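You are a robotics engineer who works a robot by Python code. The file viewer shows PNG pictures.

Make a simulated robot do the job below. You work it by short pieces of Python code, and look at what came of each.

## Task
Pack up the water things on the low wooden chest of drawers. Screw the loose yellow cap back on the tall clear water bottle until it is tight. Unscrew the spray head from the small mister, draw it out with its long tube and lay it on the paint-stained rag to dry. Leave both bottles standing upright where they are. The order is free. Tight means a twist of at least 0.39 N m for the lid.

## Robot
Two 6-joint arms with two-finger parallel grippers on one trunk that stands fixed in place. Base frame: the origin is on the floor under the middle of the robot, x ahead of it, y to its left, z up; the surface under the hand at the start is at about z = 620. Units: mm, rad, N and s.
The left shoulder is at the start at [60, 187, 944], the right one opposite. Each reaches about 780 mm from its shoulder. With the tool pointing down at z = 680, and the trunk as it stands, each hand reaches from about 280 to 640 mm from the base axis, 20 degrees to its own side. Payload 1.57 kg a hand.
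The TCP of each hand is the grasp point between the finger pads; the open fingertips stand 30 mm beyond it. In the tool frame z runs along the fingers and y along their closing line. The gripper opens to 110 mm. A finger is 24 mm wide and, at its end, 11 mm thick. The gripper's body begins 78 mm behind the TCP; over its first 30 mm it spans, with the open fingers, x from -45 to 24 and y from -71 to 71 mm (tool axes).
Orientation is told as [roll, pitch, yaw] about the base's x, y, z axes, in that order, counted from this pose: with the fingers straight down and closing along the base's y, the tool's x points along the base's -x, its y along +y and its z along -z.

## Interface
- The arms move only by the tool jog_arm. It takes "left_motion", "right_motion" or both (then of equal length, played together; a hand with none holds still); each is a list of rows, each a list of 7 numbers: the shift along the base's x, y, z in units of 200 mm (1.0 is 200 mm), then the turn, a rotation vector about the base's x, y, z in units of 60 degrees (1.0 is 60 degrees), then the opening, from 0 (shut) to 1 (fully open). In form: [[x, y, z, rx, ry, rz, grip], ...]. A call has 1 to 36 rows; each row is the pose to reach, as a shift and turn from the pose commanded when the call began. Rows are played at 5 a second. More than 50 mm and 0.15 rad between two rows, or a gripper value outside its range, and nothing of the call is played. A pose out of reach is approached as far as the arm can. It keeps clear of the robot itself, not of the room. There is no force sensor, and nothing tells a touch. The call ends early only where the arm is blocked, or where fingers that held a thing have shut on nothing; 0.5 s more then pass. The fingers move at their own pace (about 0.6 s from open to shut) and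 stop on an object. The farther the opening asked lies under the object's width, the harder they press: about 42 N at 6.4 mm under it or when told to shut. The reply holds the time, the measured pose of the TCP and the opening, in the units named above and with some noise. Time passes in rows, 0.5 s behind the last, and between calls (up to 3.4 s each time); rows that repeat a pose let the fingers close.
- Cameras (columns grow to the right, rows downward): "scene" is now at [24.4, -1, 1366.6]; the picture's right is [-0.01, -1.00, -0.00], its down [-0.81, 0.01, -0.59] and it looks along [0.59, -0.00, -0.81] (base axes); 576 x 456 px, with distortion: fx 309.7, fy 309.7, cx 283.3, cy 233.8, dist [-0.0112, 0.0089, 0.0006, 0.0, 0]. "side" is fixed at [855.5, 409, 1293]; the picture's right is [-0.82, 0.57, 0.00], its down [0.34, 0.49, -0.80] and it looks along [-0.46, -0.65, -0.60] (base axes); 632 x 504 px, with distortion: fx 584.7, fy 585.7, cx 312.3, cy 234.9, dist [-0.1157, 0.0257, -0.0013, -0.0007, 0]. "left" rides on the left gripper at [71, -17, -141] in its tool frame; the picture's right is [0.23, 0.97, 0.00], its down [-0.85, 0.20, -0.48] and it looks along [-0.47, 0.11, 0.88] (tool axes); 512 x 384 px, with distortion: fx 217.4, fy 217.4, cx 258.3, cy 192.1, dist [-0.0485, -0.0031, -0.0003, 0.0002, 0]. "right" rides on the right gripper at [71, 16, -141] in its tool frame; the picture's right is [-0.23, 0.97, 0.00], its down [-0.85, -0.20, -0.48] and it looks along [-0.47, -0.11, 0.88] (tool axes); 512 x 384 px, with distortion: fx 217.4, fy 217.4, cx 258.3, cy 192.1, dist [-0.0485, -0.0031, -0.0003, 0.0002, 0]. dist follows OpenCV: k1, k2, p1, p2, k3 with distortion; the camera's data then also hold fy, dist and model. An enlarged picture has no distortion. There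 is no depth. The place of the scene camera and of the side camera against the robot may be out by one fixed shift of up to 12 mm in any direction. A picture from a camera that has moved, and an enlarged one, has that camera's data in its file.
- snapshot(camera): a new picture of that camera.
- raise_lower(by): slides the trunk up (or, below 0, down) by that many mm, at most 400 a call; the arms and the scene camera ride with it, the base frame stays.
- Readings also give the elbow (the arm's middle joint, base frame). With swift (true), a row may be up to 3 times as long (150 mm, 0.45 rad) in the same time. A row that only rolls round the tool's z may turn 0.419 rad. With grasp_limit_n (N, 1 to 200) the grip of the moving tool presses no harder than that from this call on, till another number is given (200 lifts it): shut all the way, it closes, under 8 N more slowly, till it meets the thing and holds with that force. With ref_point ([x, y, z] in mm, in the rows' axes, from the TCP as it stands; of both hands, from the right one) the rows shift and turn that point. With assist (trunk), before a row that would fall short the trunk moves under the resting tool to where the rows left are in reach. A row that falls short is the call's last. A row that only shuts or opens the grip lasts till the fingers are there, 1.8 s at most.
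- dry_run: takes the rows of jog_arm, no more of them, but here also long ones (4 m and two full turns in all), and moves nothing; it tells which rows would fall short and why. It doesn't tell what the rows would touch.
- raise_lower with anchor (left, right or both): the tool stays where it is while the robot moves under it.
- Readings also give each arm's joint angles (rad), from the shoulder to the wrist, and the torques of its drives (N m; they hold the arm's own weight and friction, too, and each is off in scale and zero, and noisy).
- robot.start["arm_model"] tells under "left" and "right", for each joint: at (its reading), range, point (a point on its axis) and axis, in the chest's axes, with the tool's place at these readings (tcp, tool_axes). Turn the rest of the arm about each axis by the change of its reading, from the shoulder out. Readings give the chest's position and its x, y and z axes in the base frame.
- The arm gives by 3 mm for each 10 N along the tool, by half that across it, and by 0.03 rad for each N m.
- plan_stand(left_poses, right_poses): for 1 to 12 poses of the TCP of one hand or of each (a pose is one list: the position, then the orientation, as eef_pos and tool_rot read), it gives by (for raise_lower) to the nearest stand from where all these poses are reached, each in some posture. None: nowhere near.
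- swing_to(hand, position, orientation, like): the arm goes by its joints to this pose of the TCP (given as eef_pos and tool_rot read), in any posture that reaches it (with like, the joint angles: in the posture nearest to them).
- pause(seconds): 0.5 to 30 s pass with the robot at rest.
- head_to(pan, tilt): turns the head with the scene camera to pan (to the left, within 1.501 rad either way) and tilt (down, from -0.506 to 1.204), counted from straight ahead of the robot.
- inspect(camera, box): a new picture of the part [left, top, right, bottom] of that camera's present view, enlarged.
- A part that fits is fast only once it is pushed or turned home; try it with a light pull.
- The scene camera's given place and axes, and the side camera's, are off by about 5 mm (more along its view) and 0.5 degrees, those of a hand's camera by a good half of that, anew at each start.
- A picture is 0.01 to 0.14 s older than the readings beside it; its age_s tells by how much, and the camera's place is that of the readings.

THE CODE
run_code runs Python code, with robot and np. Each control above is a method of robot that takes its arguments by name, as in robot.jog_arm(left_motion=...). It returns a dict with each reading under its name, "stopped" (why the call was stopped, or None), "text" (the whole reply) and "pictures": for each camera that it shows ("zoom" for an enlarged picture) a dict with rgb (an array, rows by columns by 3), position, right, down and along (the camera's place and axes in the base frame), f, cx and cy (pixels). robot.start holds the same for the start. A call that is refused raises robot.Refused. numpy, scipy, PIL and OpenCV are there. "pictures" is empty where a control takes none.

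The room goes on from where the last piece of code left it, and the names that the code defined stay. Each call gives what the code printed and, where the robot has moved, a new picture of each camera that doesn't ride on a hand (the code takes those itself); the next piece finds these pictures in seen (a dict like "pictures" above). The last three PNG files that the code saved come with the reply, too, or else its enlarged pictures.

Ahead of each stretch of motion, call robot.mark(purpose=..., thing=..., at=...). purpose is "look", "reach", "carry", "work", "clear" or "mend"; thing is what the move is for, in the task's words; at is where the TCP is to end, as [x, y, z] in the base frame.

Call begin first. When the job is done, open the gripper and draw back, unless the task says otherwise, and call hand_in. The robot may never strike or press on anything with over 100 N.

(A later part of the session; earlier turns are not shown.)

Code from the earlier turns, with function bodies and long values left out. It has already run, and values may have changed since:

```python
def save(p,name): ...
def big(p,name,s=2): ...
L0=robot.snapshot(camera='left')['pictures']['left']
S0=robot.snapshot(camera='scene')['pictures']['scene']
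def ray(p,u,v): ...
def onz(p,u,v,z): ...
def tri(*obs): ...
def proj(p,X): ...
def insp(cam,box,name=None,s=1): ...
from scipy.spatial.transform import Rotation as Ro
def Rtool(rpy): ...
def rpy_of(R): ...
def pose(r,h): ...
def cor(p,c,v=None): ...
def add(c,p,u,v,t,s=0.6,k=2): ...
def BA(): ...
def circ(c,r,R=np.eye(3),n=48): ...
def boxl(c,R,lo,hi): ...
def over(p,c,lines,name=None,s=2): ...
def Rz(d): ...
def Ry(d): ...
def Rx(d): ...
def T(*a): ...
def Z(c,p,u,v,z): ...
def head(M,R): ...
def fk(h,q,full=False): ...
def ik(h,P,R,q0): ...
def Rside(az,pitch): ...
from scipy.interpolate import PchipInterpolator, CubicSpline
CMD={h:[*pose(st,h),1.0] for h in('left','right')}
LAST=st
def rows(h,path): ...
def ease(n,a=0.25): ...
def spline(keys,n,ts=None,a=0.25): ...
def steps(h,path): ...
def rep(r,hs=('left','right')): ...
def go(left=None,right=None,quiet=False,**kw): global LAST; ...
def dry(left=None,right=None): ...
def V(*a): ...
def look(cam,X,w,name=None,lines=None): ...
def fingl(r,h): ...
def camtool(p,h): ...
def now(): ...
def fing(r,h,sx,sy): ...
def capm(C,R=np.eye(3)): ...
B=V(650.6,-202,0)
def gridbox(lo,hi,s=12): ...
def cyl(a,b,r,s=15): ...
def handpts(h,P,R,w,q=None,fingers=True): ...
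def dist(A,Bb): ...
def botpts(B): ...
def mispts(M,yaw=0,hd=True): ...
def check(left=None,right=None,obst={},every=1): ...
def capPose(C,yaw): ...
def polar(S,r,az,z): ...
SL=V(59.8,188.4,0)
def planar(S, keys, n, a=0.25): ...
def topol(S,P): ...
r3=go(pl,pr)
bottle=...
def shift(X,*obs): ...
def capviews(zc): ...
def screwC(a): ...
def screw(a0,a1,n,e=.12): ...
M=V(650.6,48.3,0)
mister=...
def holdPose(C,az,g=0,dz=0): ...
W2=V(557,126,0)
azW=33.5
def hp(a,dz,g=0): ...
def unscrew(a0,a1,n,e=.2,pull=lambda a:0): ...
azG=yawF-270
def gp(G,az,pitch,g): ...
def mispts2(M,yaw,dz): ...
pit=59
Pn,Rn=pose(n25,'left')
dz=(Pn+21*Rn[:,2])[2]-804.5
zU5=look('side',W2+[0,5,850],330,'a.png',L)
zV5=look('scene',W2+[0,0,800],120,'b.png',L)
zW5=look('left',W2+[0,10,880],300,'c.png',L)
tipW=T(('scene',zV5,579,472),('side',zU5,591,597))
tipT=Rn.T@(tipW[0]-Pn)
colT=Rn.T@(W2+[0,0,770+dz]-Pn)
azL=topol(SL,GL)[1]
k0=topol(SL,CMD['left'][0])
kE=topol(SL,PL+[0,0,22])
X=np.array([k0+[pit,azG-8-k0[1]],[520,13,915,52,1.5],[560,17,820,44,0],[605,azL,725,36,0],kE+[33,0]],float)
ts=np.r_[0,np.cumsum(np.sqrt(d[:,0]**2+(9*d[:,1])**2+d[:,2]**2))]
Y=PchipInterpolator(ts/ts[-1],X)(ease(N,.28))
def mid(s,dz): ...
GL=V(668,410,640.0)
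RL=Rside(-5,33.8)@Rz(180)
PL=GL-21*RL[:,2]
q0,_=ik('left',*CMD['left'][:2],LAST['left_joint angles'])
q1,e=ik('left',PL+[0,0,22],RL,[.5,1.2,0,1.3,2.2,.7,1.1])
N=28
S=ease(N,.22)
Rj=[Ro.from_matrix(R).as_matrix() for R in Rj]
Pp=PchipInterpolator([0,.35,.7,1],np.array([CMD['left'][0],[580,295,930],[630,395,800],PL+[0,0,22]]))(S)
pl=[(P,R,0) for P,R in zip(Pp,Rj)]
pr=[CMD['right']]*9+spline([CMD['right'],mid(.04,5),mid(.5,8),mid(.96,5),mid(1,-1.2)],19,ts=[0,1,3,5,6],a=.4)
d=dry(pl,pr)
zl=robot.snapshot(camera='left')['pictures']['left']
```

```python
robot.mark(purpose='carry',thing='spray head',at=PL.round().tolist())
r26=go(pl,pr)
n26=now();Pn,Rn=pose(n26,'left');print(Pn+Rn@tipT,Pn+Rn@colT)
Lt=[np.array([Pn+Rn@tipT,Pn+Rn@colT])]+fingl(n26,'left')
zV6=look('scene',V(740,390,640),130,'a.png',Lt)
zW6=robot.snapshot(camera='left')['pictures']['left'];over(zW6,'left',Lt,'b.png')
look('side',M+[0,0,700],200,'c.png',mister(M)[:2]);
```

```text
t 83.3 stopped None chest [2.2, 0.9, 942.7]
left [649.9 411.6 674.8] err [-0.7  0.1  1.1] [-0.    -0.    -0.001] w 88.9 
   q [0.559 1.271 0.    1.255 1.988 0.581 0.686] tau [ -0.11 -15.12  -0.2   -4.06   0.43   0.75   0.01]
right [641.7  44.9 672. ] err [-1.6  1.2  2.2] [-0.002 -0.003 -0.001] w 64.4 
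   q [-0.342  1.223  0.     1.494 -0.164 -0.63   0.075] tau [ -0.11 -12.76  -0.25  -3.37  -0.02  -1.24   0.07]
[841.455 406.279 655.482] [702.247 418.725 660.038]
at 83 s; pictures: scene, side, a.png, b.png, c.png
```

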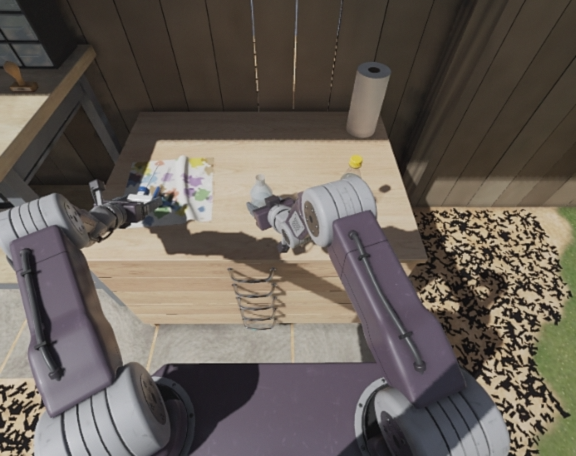

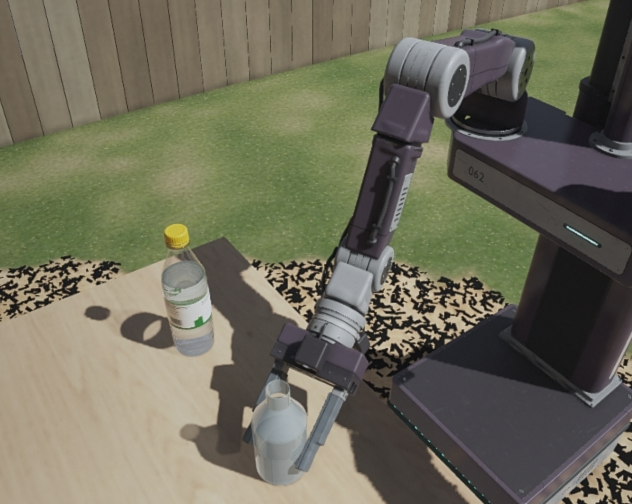

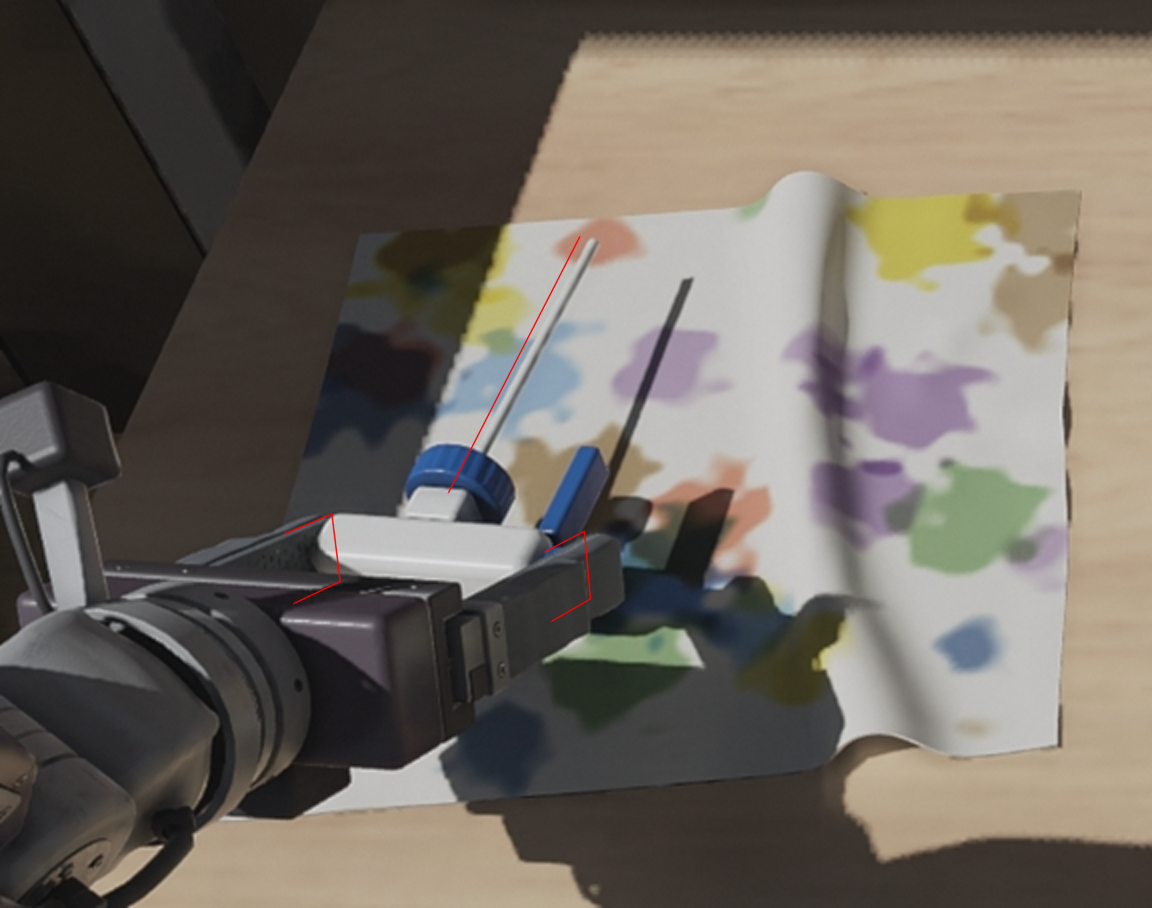

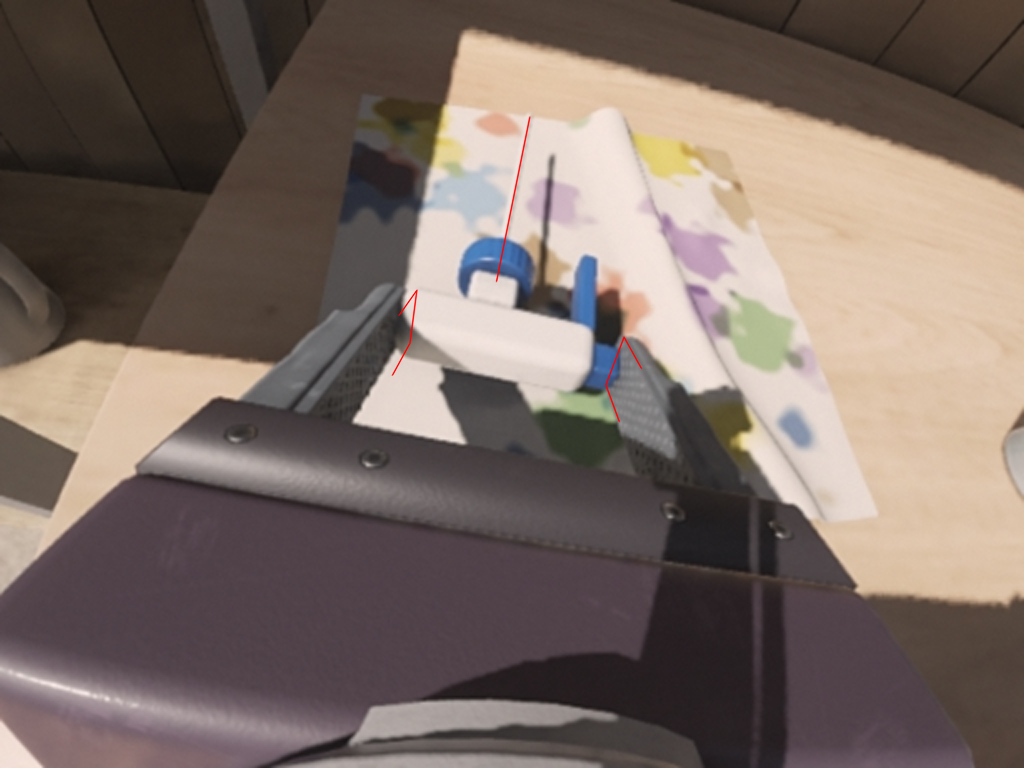

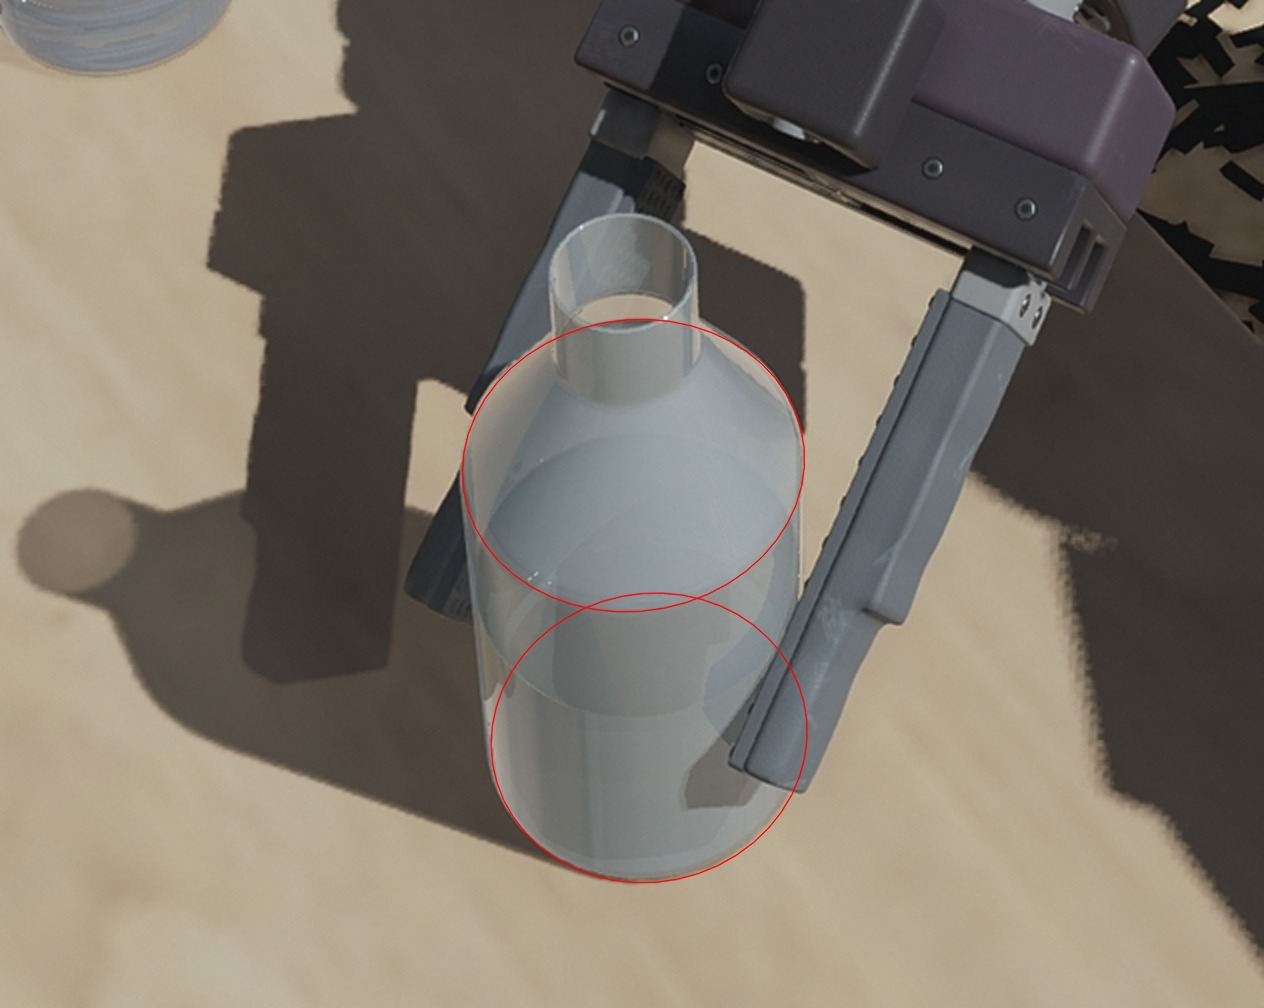

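```python
r27=go(left=spline([CMD['left'],(PL+[0,0,-.3],RL,0)],6,a=.45))
n27=now();Pn,Rn=pose(n27,'left');print(Pn+Rn@tipT,Pn+Rn@colT)
look('scene',V(740,390,640),130,'a.png');look('left',Pn+Rn@colT,200,'b.png');
```

```text
t 85.0 stopped None chest [2.1, 0.9, 942.7]
left [649.  412.2 652.5] err [-1.6  0.7  1.1] [-0.    -0.    -0.001] w 88.9 
   q [0.559 1.34  0.    1.201 2.009 0.586 0.661] tau [ -0.04 -14.56  -0.19  -4.49   0.55   0.82  -0.07]
right [641.5  44.9 672. ] err [-1.8  1.2  2.2] [-0.002 -0.003 -0.001] w 64.4 
   q [-0.342  1.223  0.     1.494 -0.164 -0.63   0.075] tau [  0.07 -13.31  -0.55  -3.24   0.09  -1.16   0.05]
[841.935 408.913 632.857] [702.709 421.174 637.372]
at 85 s; pictures: scene, side, a.png, b.png
```

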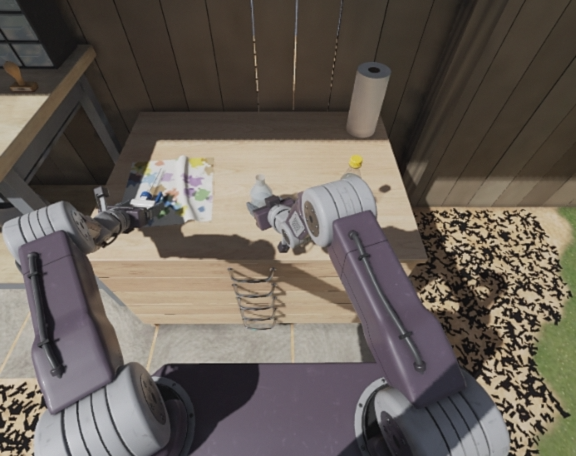

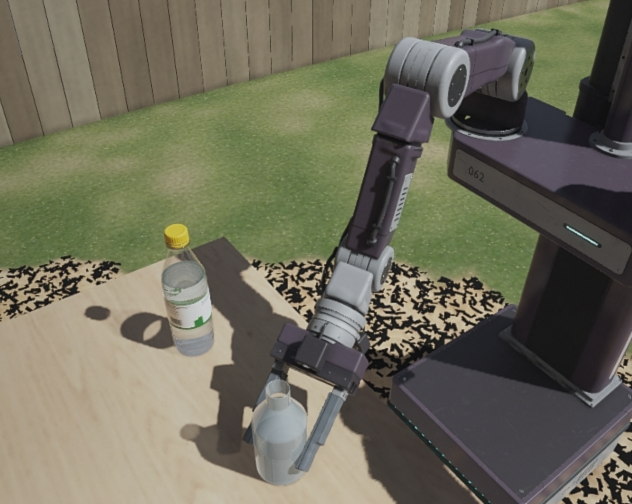

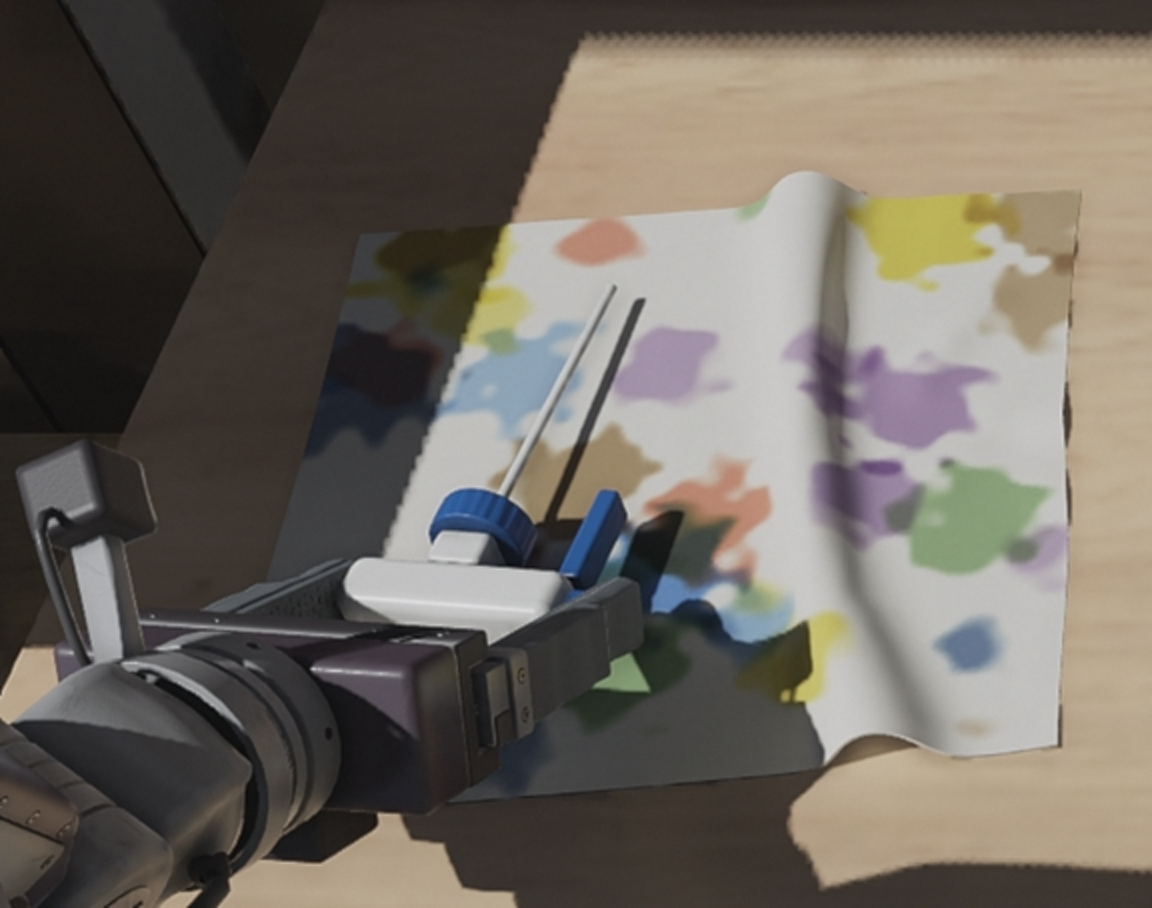

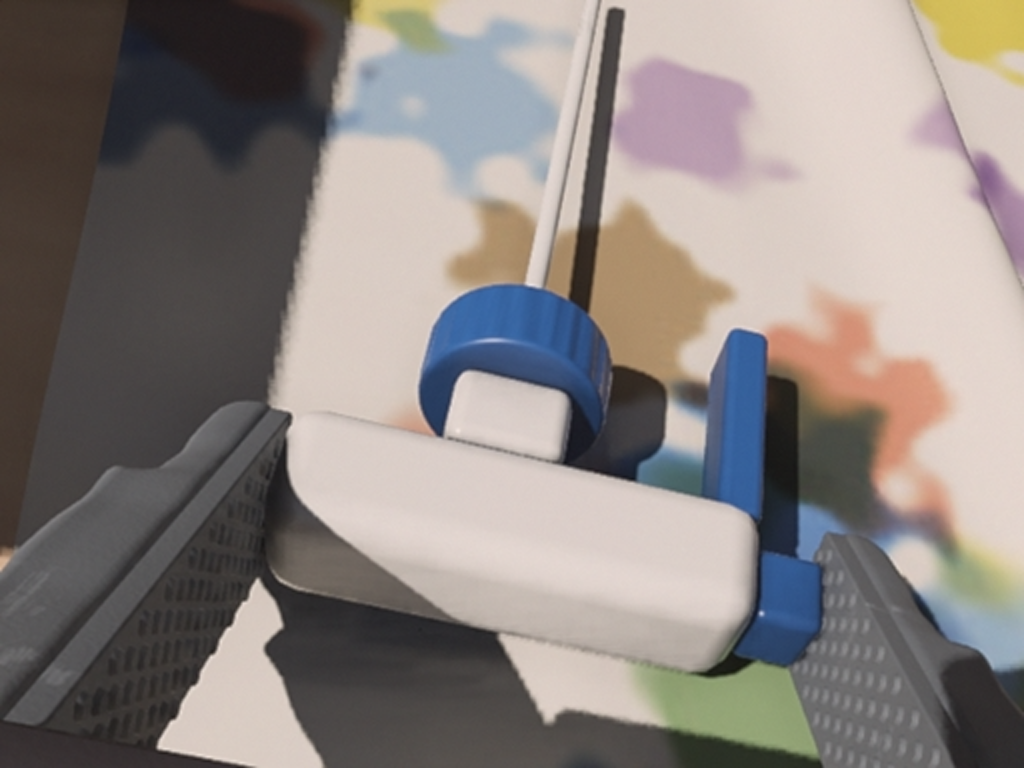

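```python
P,R,_=CMD['left'];Q,S_,_=CMD['right']
pl=[(P,R,1)]+spline([(P,R,1),(P-40*R[:,2]+[0,0,8],R,1),(P-120*R[:,2]+[0,-10,50],Rside(-5,42)@Rz(180),1)],12,a=.35)
pr=[(Q,S_,1)]+spline([(Q,S_,1),(Q-60*S_[:,2]+[0,0,-8],Rside(25,33),1),(Q-145*S_[:,2]+[0,0,-5],Rside(20,43),1)],12,a=.35)
check(pl,pr,{'B':botpts(B),'M':mispts(M,hd=False)},every=2)
robot.mark(purpose='clear',thing='spray head and small mister',at=pl[-1][0].round().tolist())
r28=go(pl,pr)
look('scene',V(740,390,640),130,'a.png');look('side',V(650,-60,730),400,'b.png',mister(M)[:2]+bottle(B));look('left',V(720,410,630),150,'c.png');
```

```text
0  l [651. 412. 651.] q[0.55 1.36 1.17 2.   0.58 0.68] e0 zmin 625 B509 M259 r [643.  44. 670.] q[-0.34  1.24  1.46 -0.18 -0.61  0.09] e0 zmin 644 B124 M21 LR 221
2  l [641. 413. 660.] q[0.57 1.31 1.25 2.02 0.6  0.64] e0 zmin 633 B510 M260 r [633.  39. 674.] q[-0.33  1.2   1.54 -0.17 -0.64  0.08] e0 zmin 649 B122 M21 LR 227
4  l [618. 414. 681.] q[0.6  1.2  1.42 2.06 0.64 0.56] e0 zmin 654 B511 M261 r [607.  26. 686.] q[-0.33  1.11  1.71 -0.15 -0.69  0.06] e0 zmin 660 B122 M23 LR 241
6  l [595. 414. 707.] q[0.63 1.08 1.57 2.05 0.65 0.53] e0 zmin 680 B512 M262 r [582.  14. 700.] q[-0.33  1.    1.86 -0.12 -0.69  0.04] e0 zmin 674 B122 M37 LR 254
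8  l [574. 413. 733.] q[0.64 0.95 1.69 1.97 0.62 0.6 ] e0 zmin 706 B512 M264 r [558.   2. 716.] q[-0.34  0.89  1.99 -0.08 -0.65  0.03] e0 zmin 688 B121 M54 LR 258
10  l [557. 411. 758.] q[0.65 0.83 1.75 1.83 0.56 0.73] e0 zmin 729 B512 M268 r [538.  -8. 731.] q[-0.35  0.78  2.07 -0.02 -0.56  0.01] e0 zmin 702 B119 M72 LR 259
12  l [551. 410. 768.] q[0.65 0.79 1.77 1.75 0.53 0.81] e0 zmin 739 B512 M269 r [530. -11. 737.] q[-0.36  0.74  2.1   0.02 -0.52 -0.01] e0 zmin 708 B118 M78 LR 259
left (np.float64(17.2), 0.029)
right (np.float64(16.3), 0.037)
t 88.6 stopped None chest [1.5, 0.9, 942.7]
left [548.7 412.2 767.9] err [-2.6  2.  -0.2] [-0.003  0.003 -0.001] w 109.6 
   q [0.661 0.773 0.    1.785 1.74  0.539 0.819] tau [ -0.35 -12.66  -0.18  -3.91   0.39   0.66   0.01]
right [526. -10. 738.] err [-4.4  1.3  0.7] [ 0.003 -0.004  0.001] w 110.2 
   q [-0.367  0.728  0.     2.119  0.019 -0.532 -0.005] tau [  0.08 -10.13  -0.61  -3.1    0.01  -1.07   0.01]
at 89 s; pictures: scene, side, a.png, b.png, c.png
```

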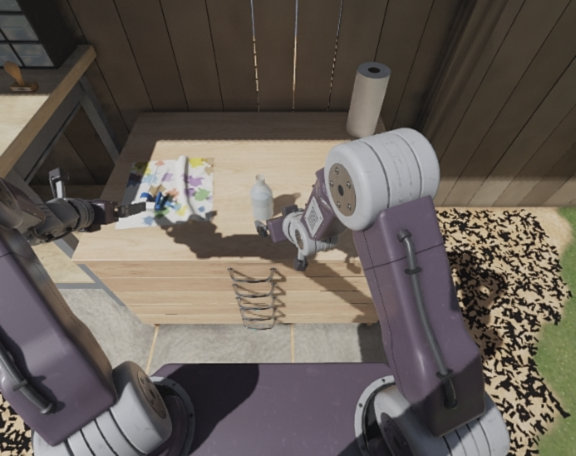

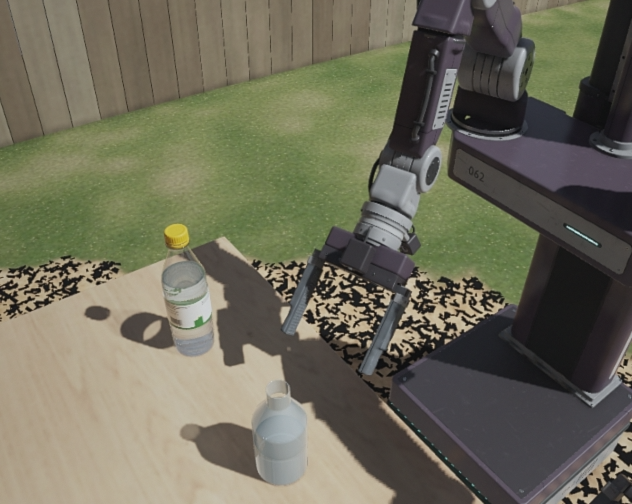

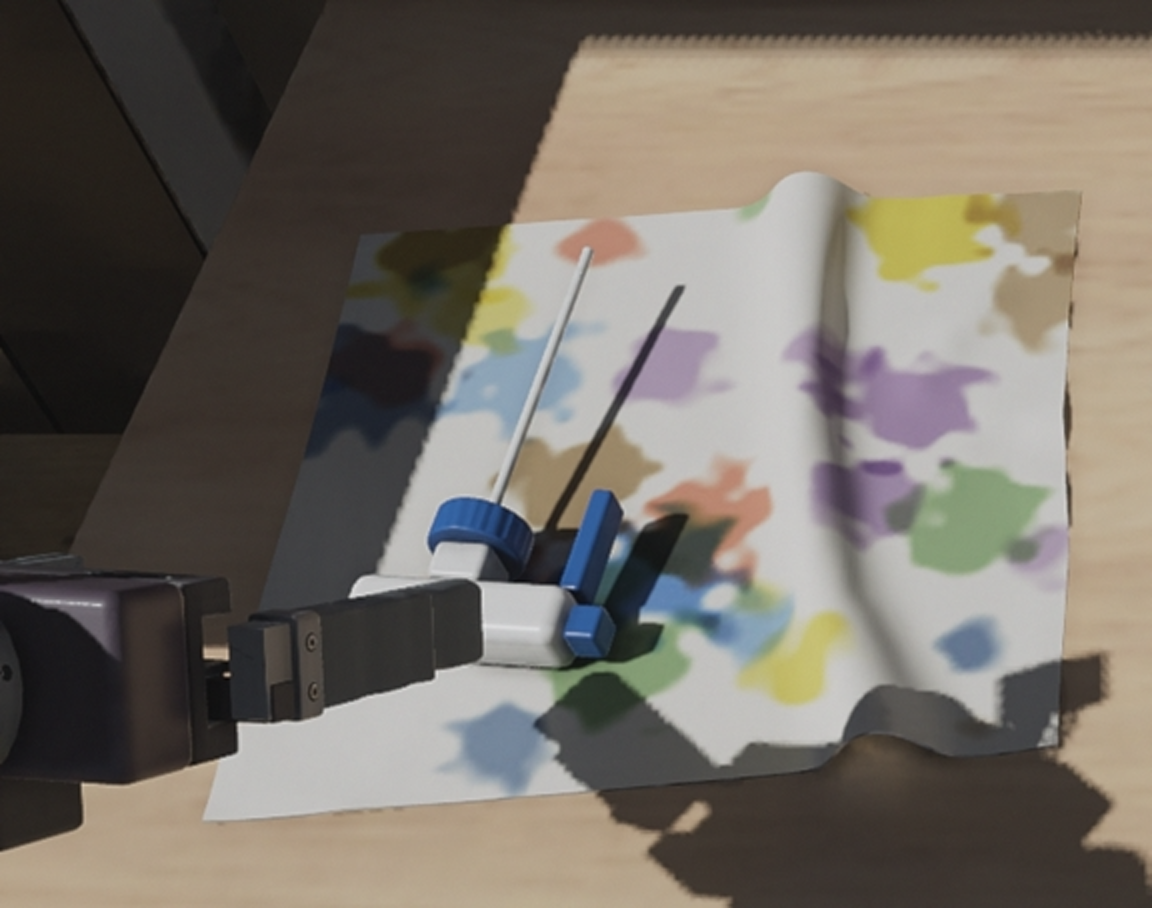

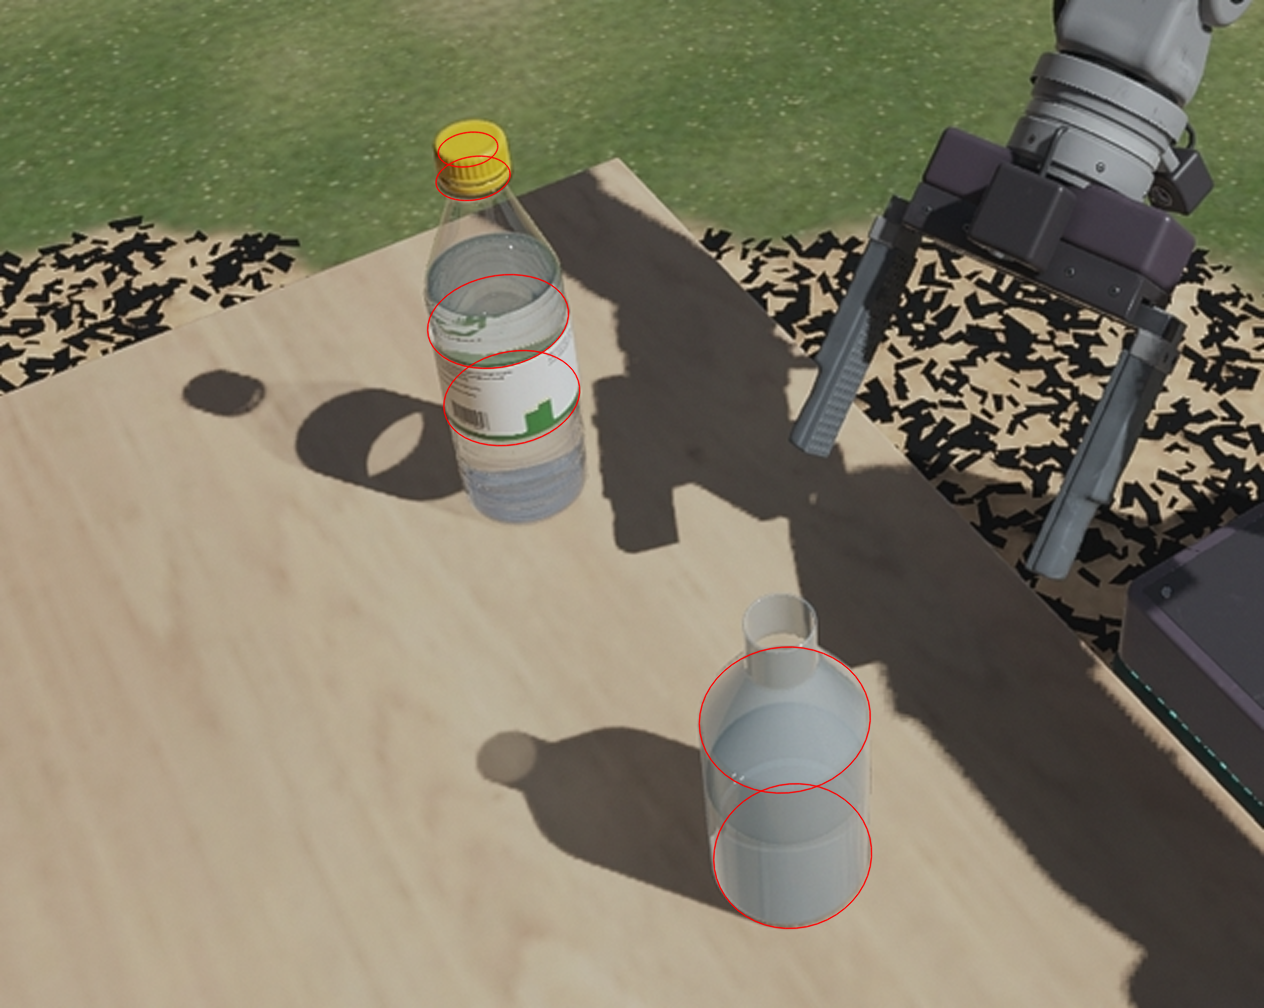

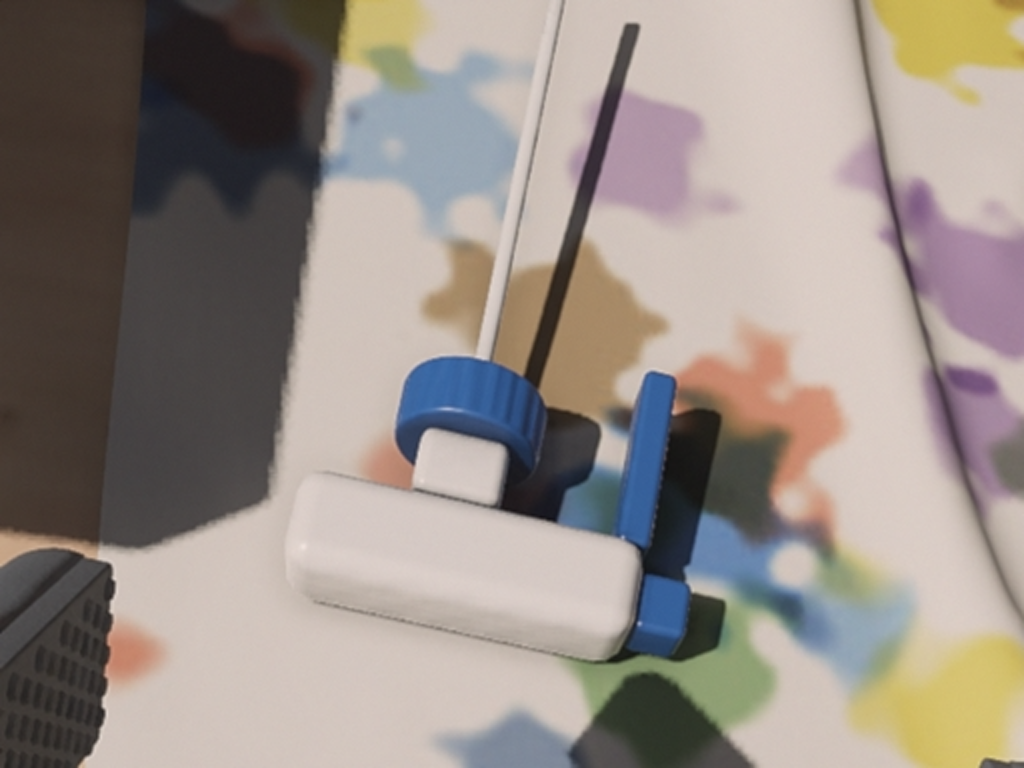

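Request:
hand_in()

```text
Handed in.
```

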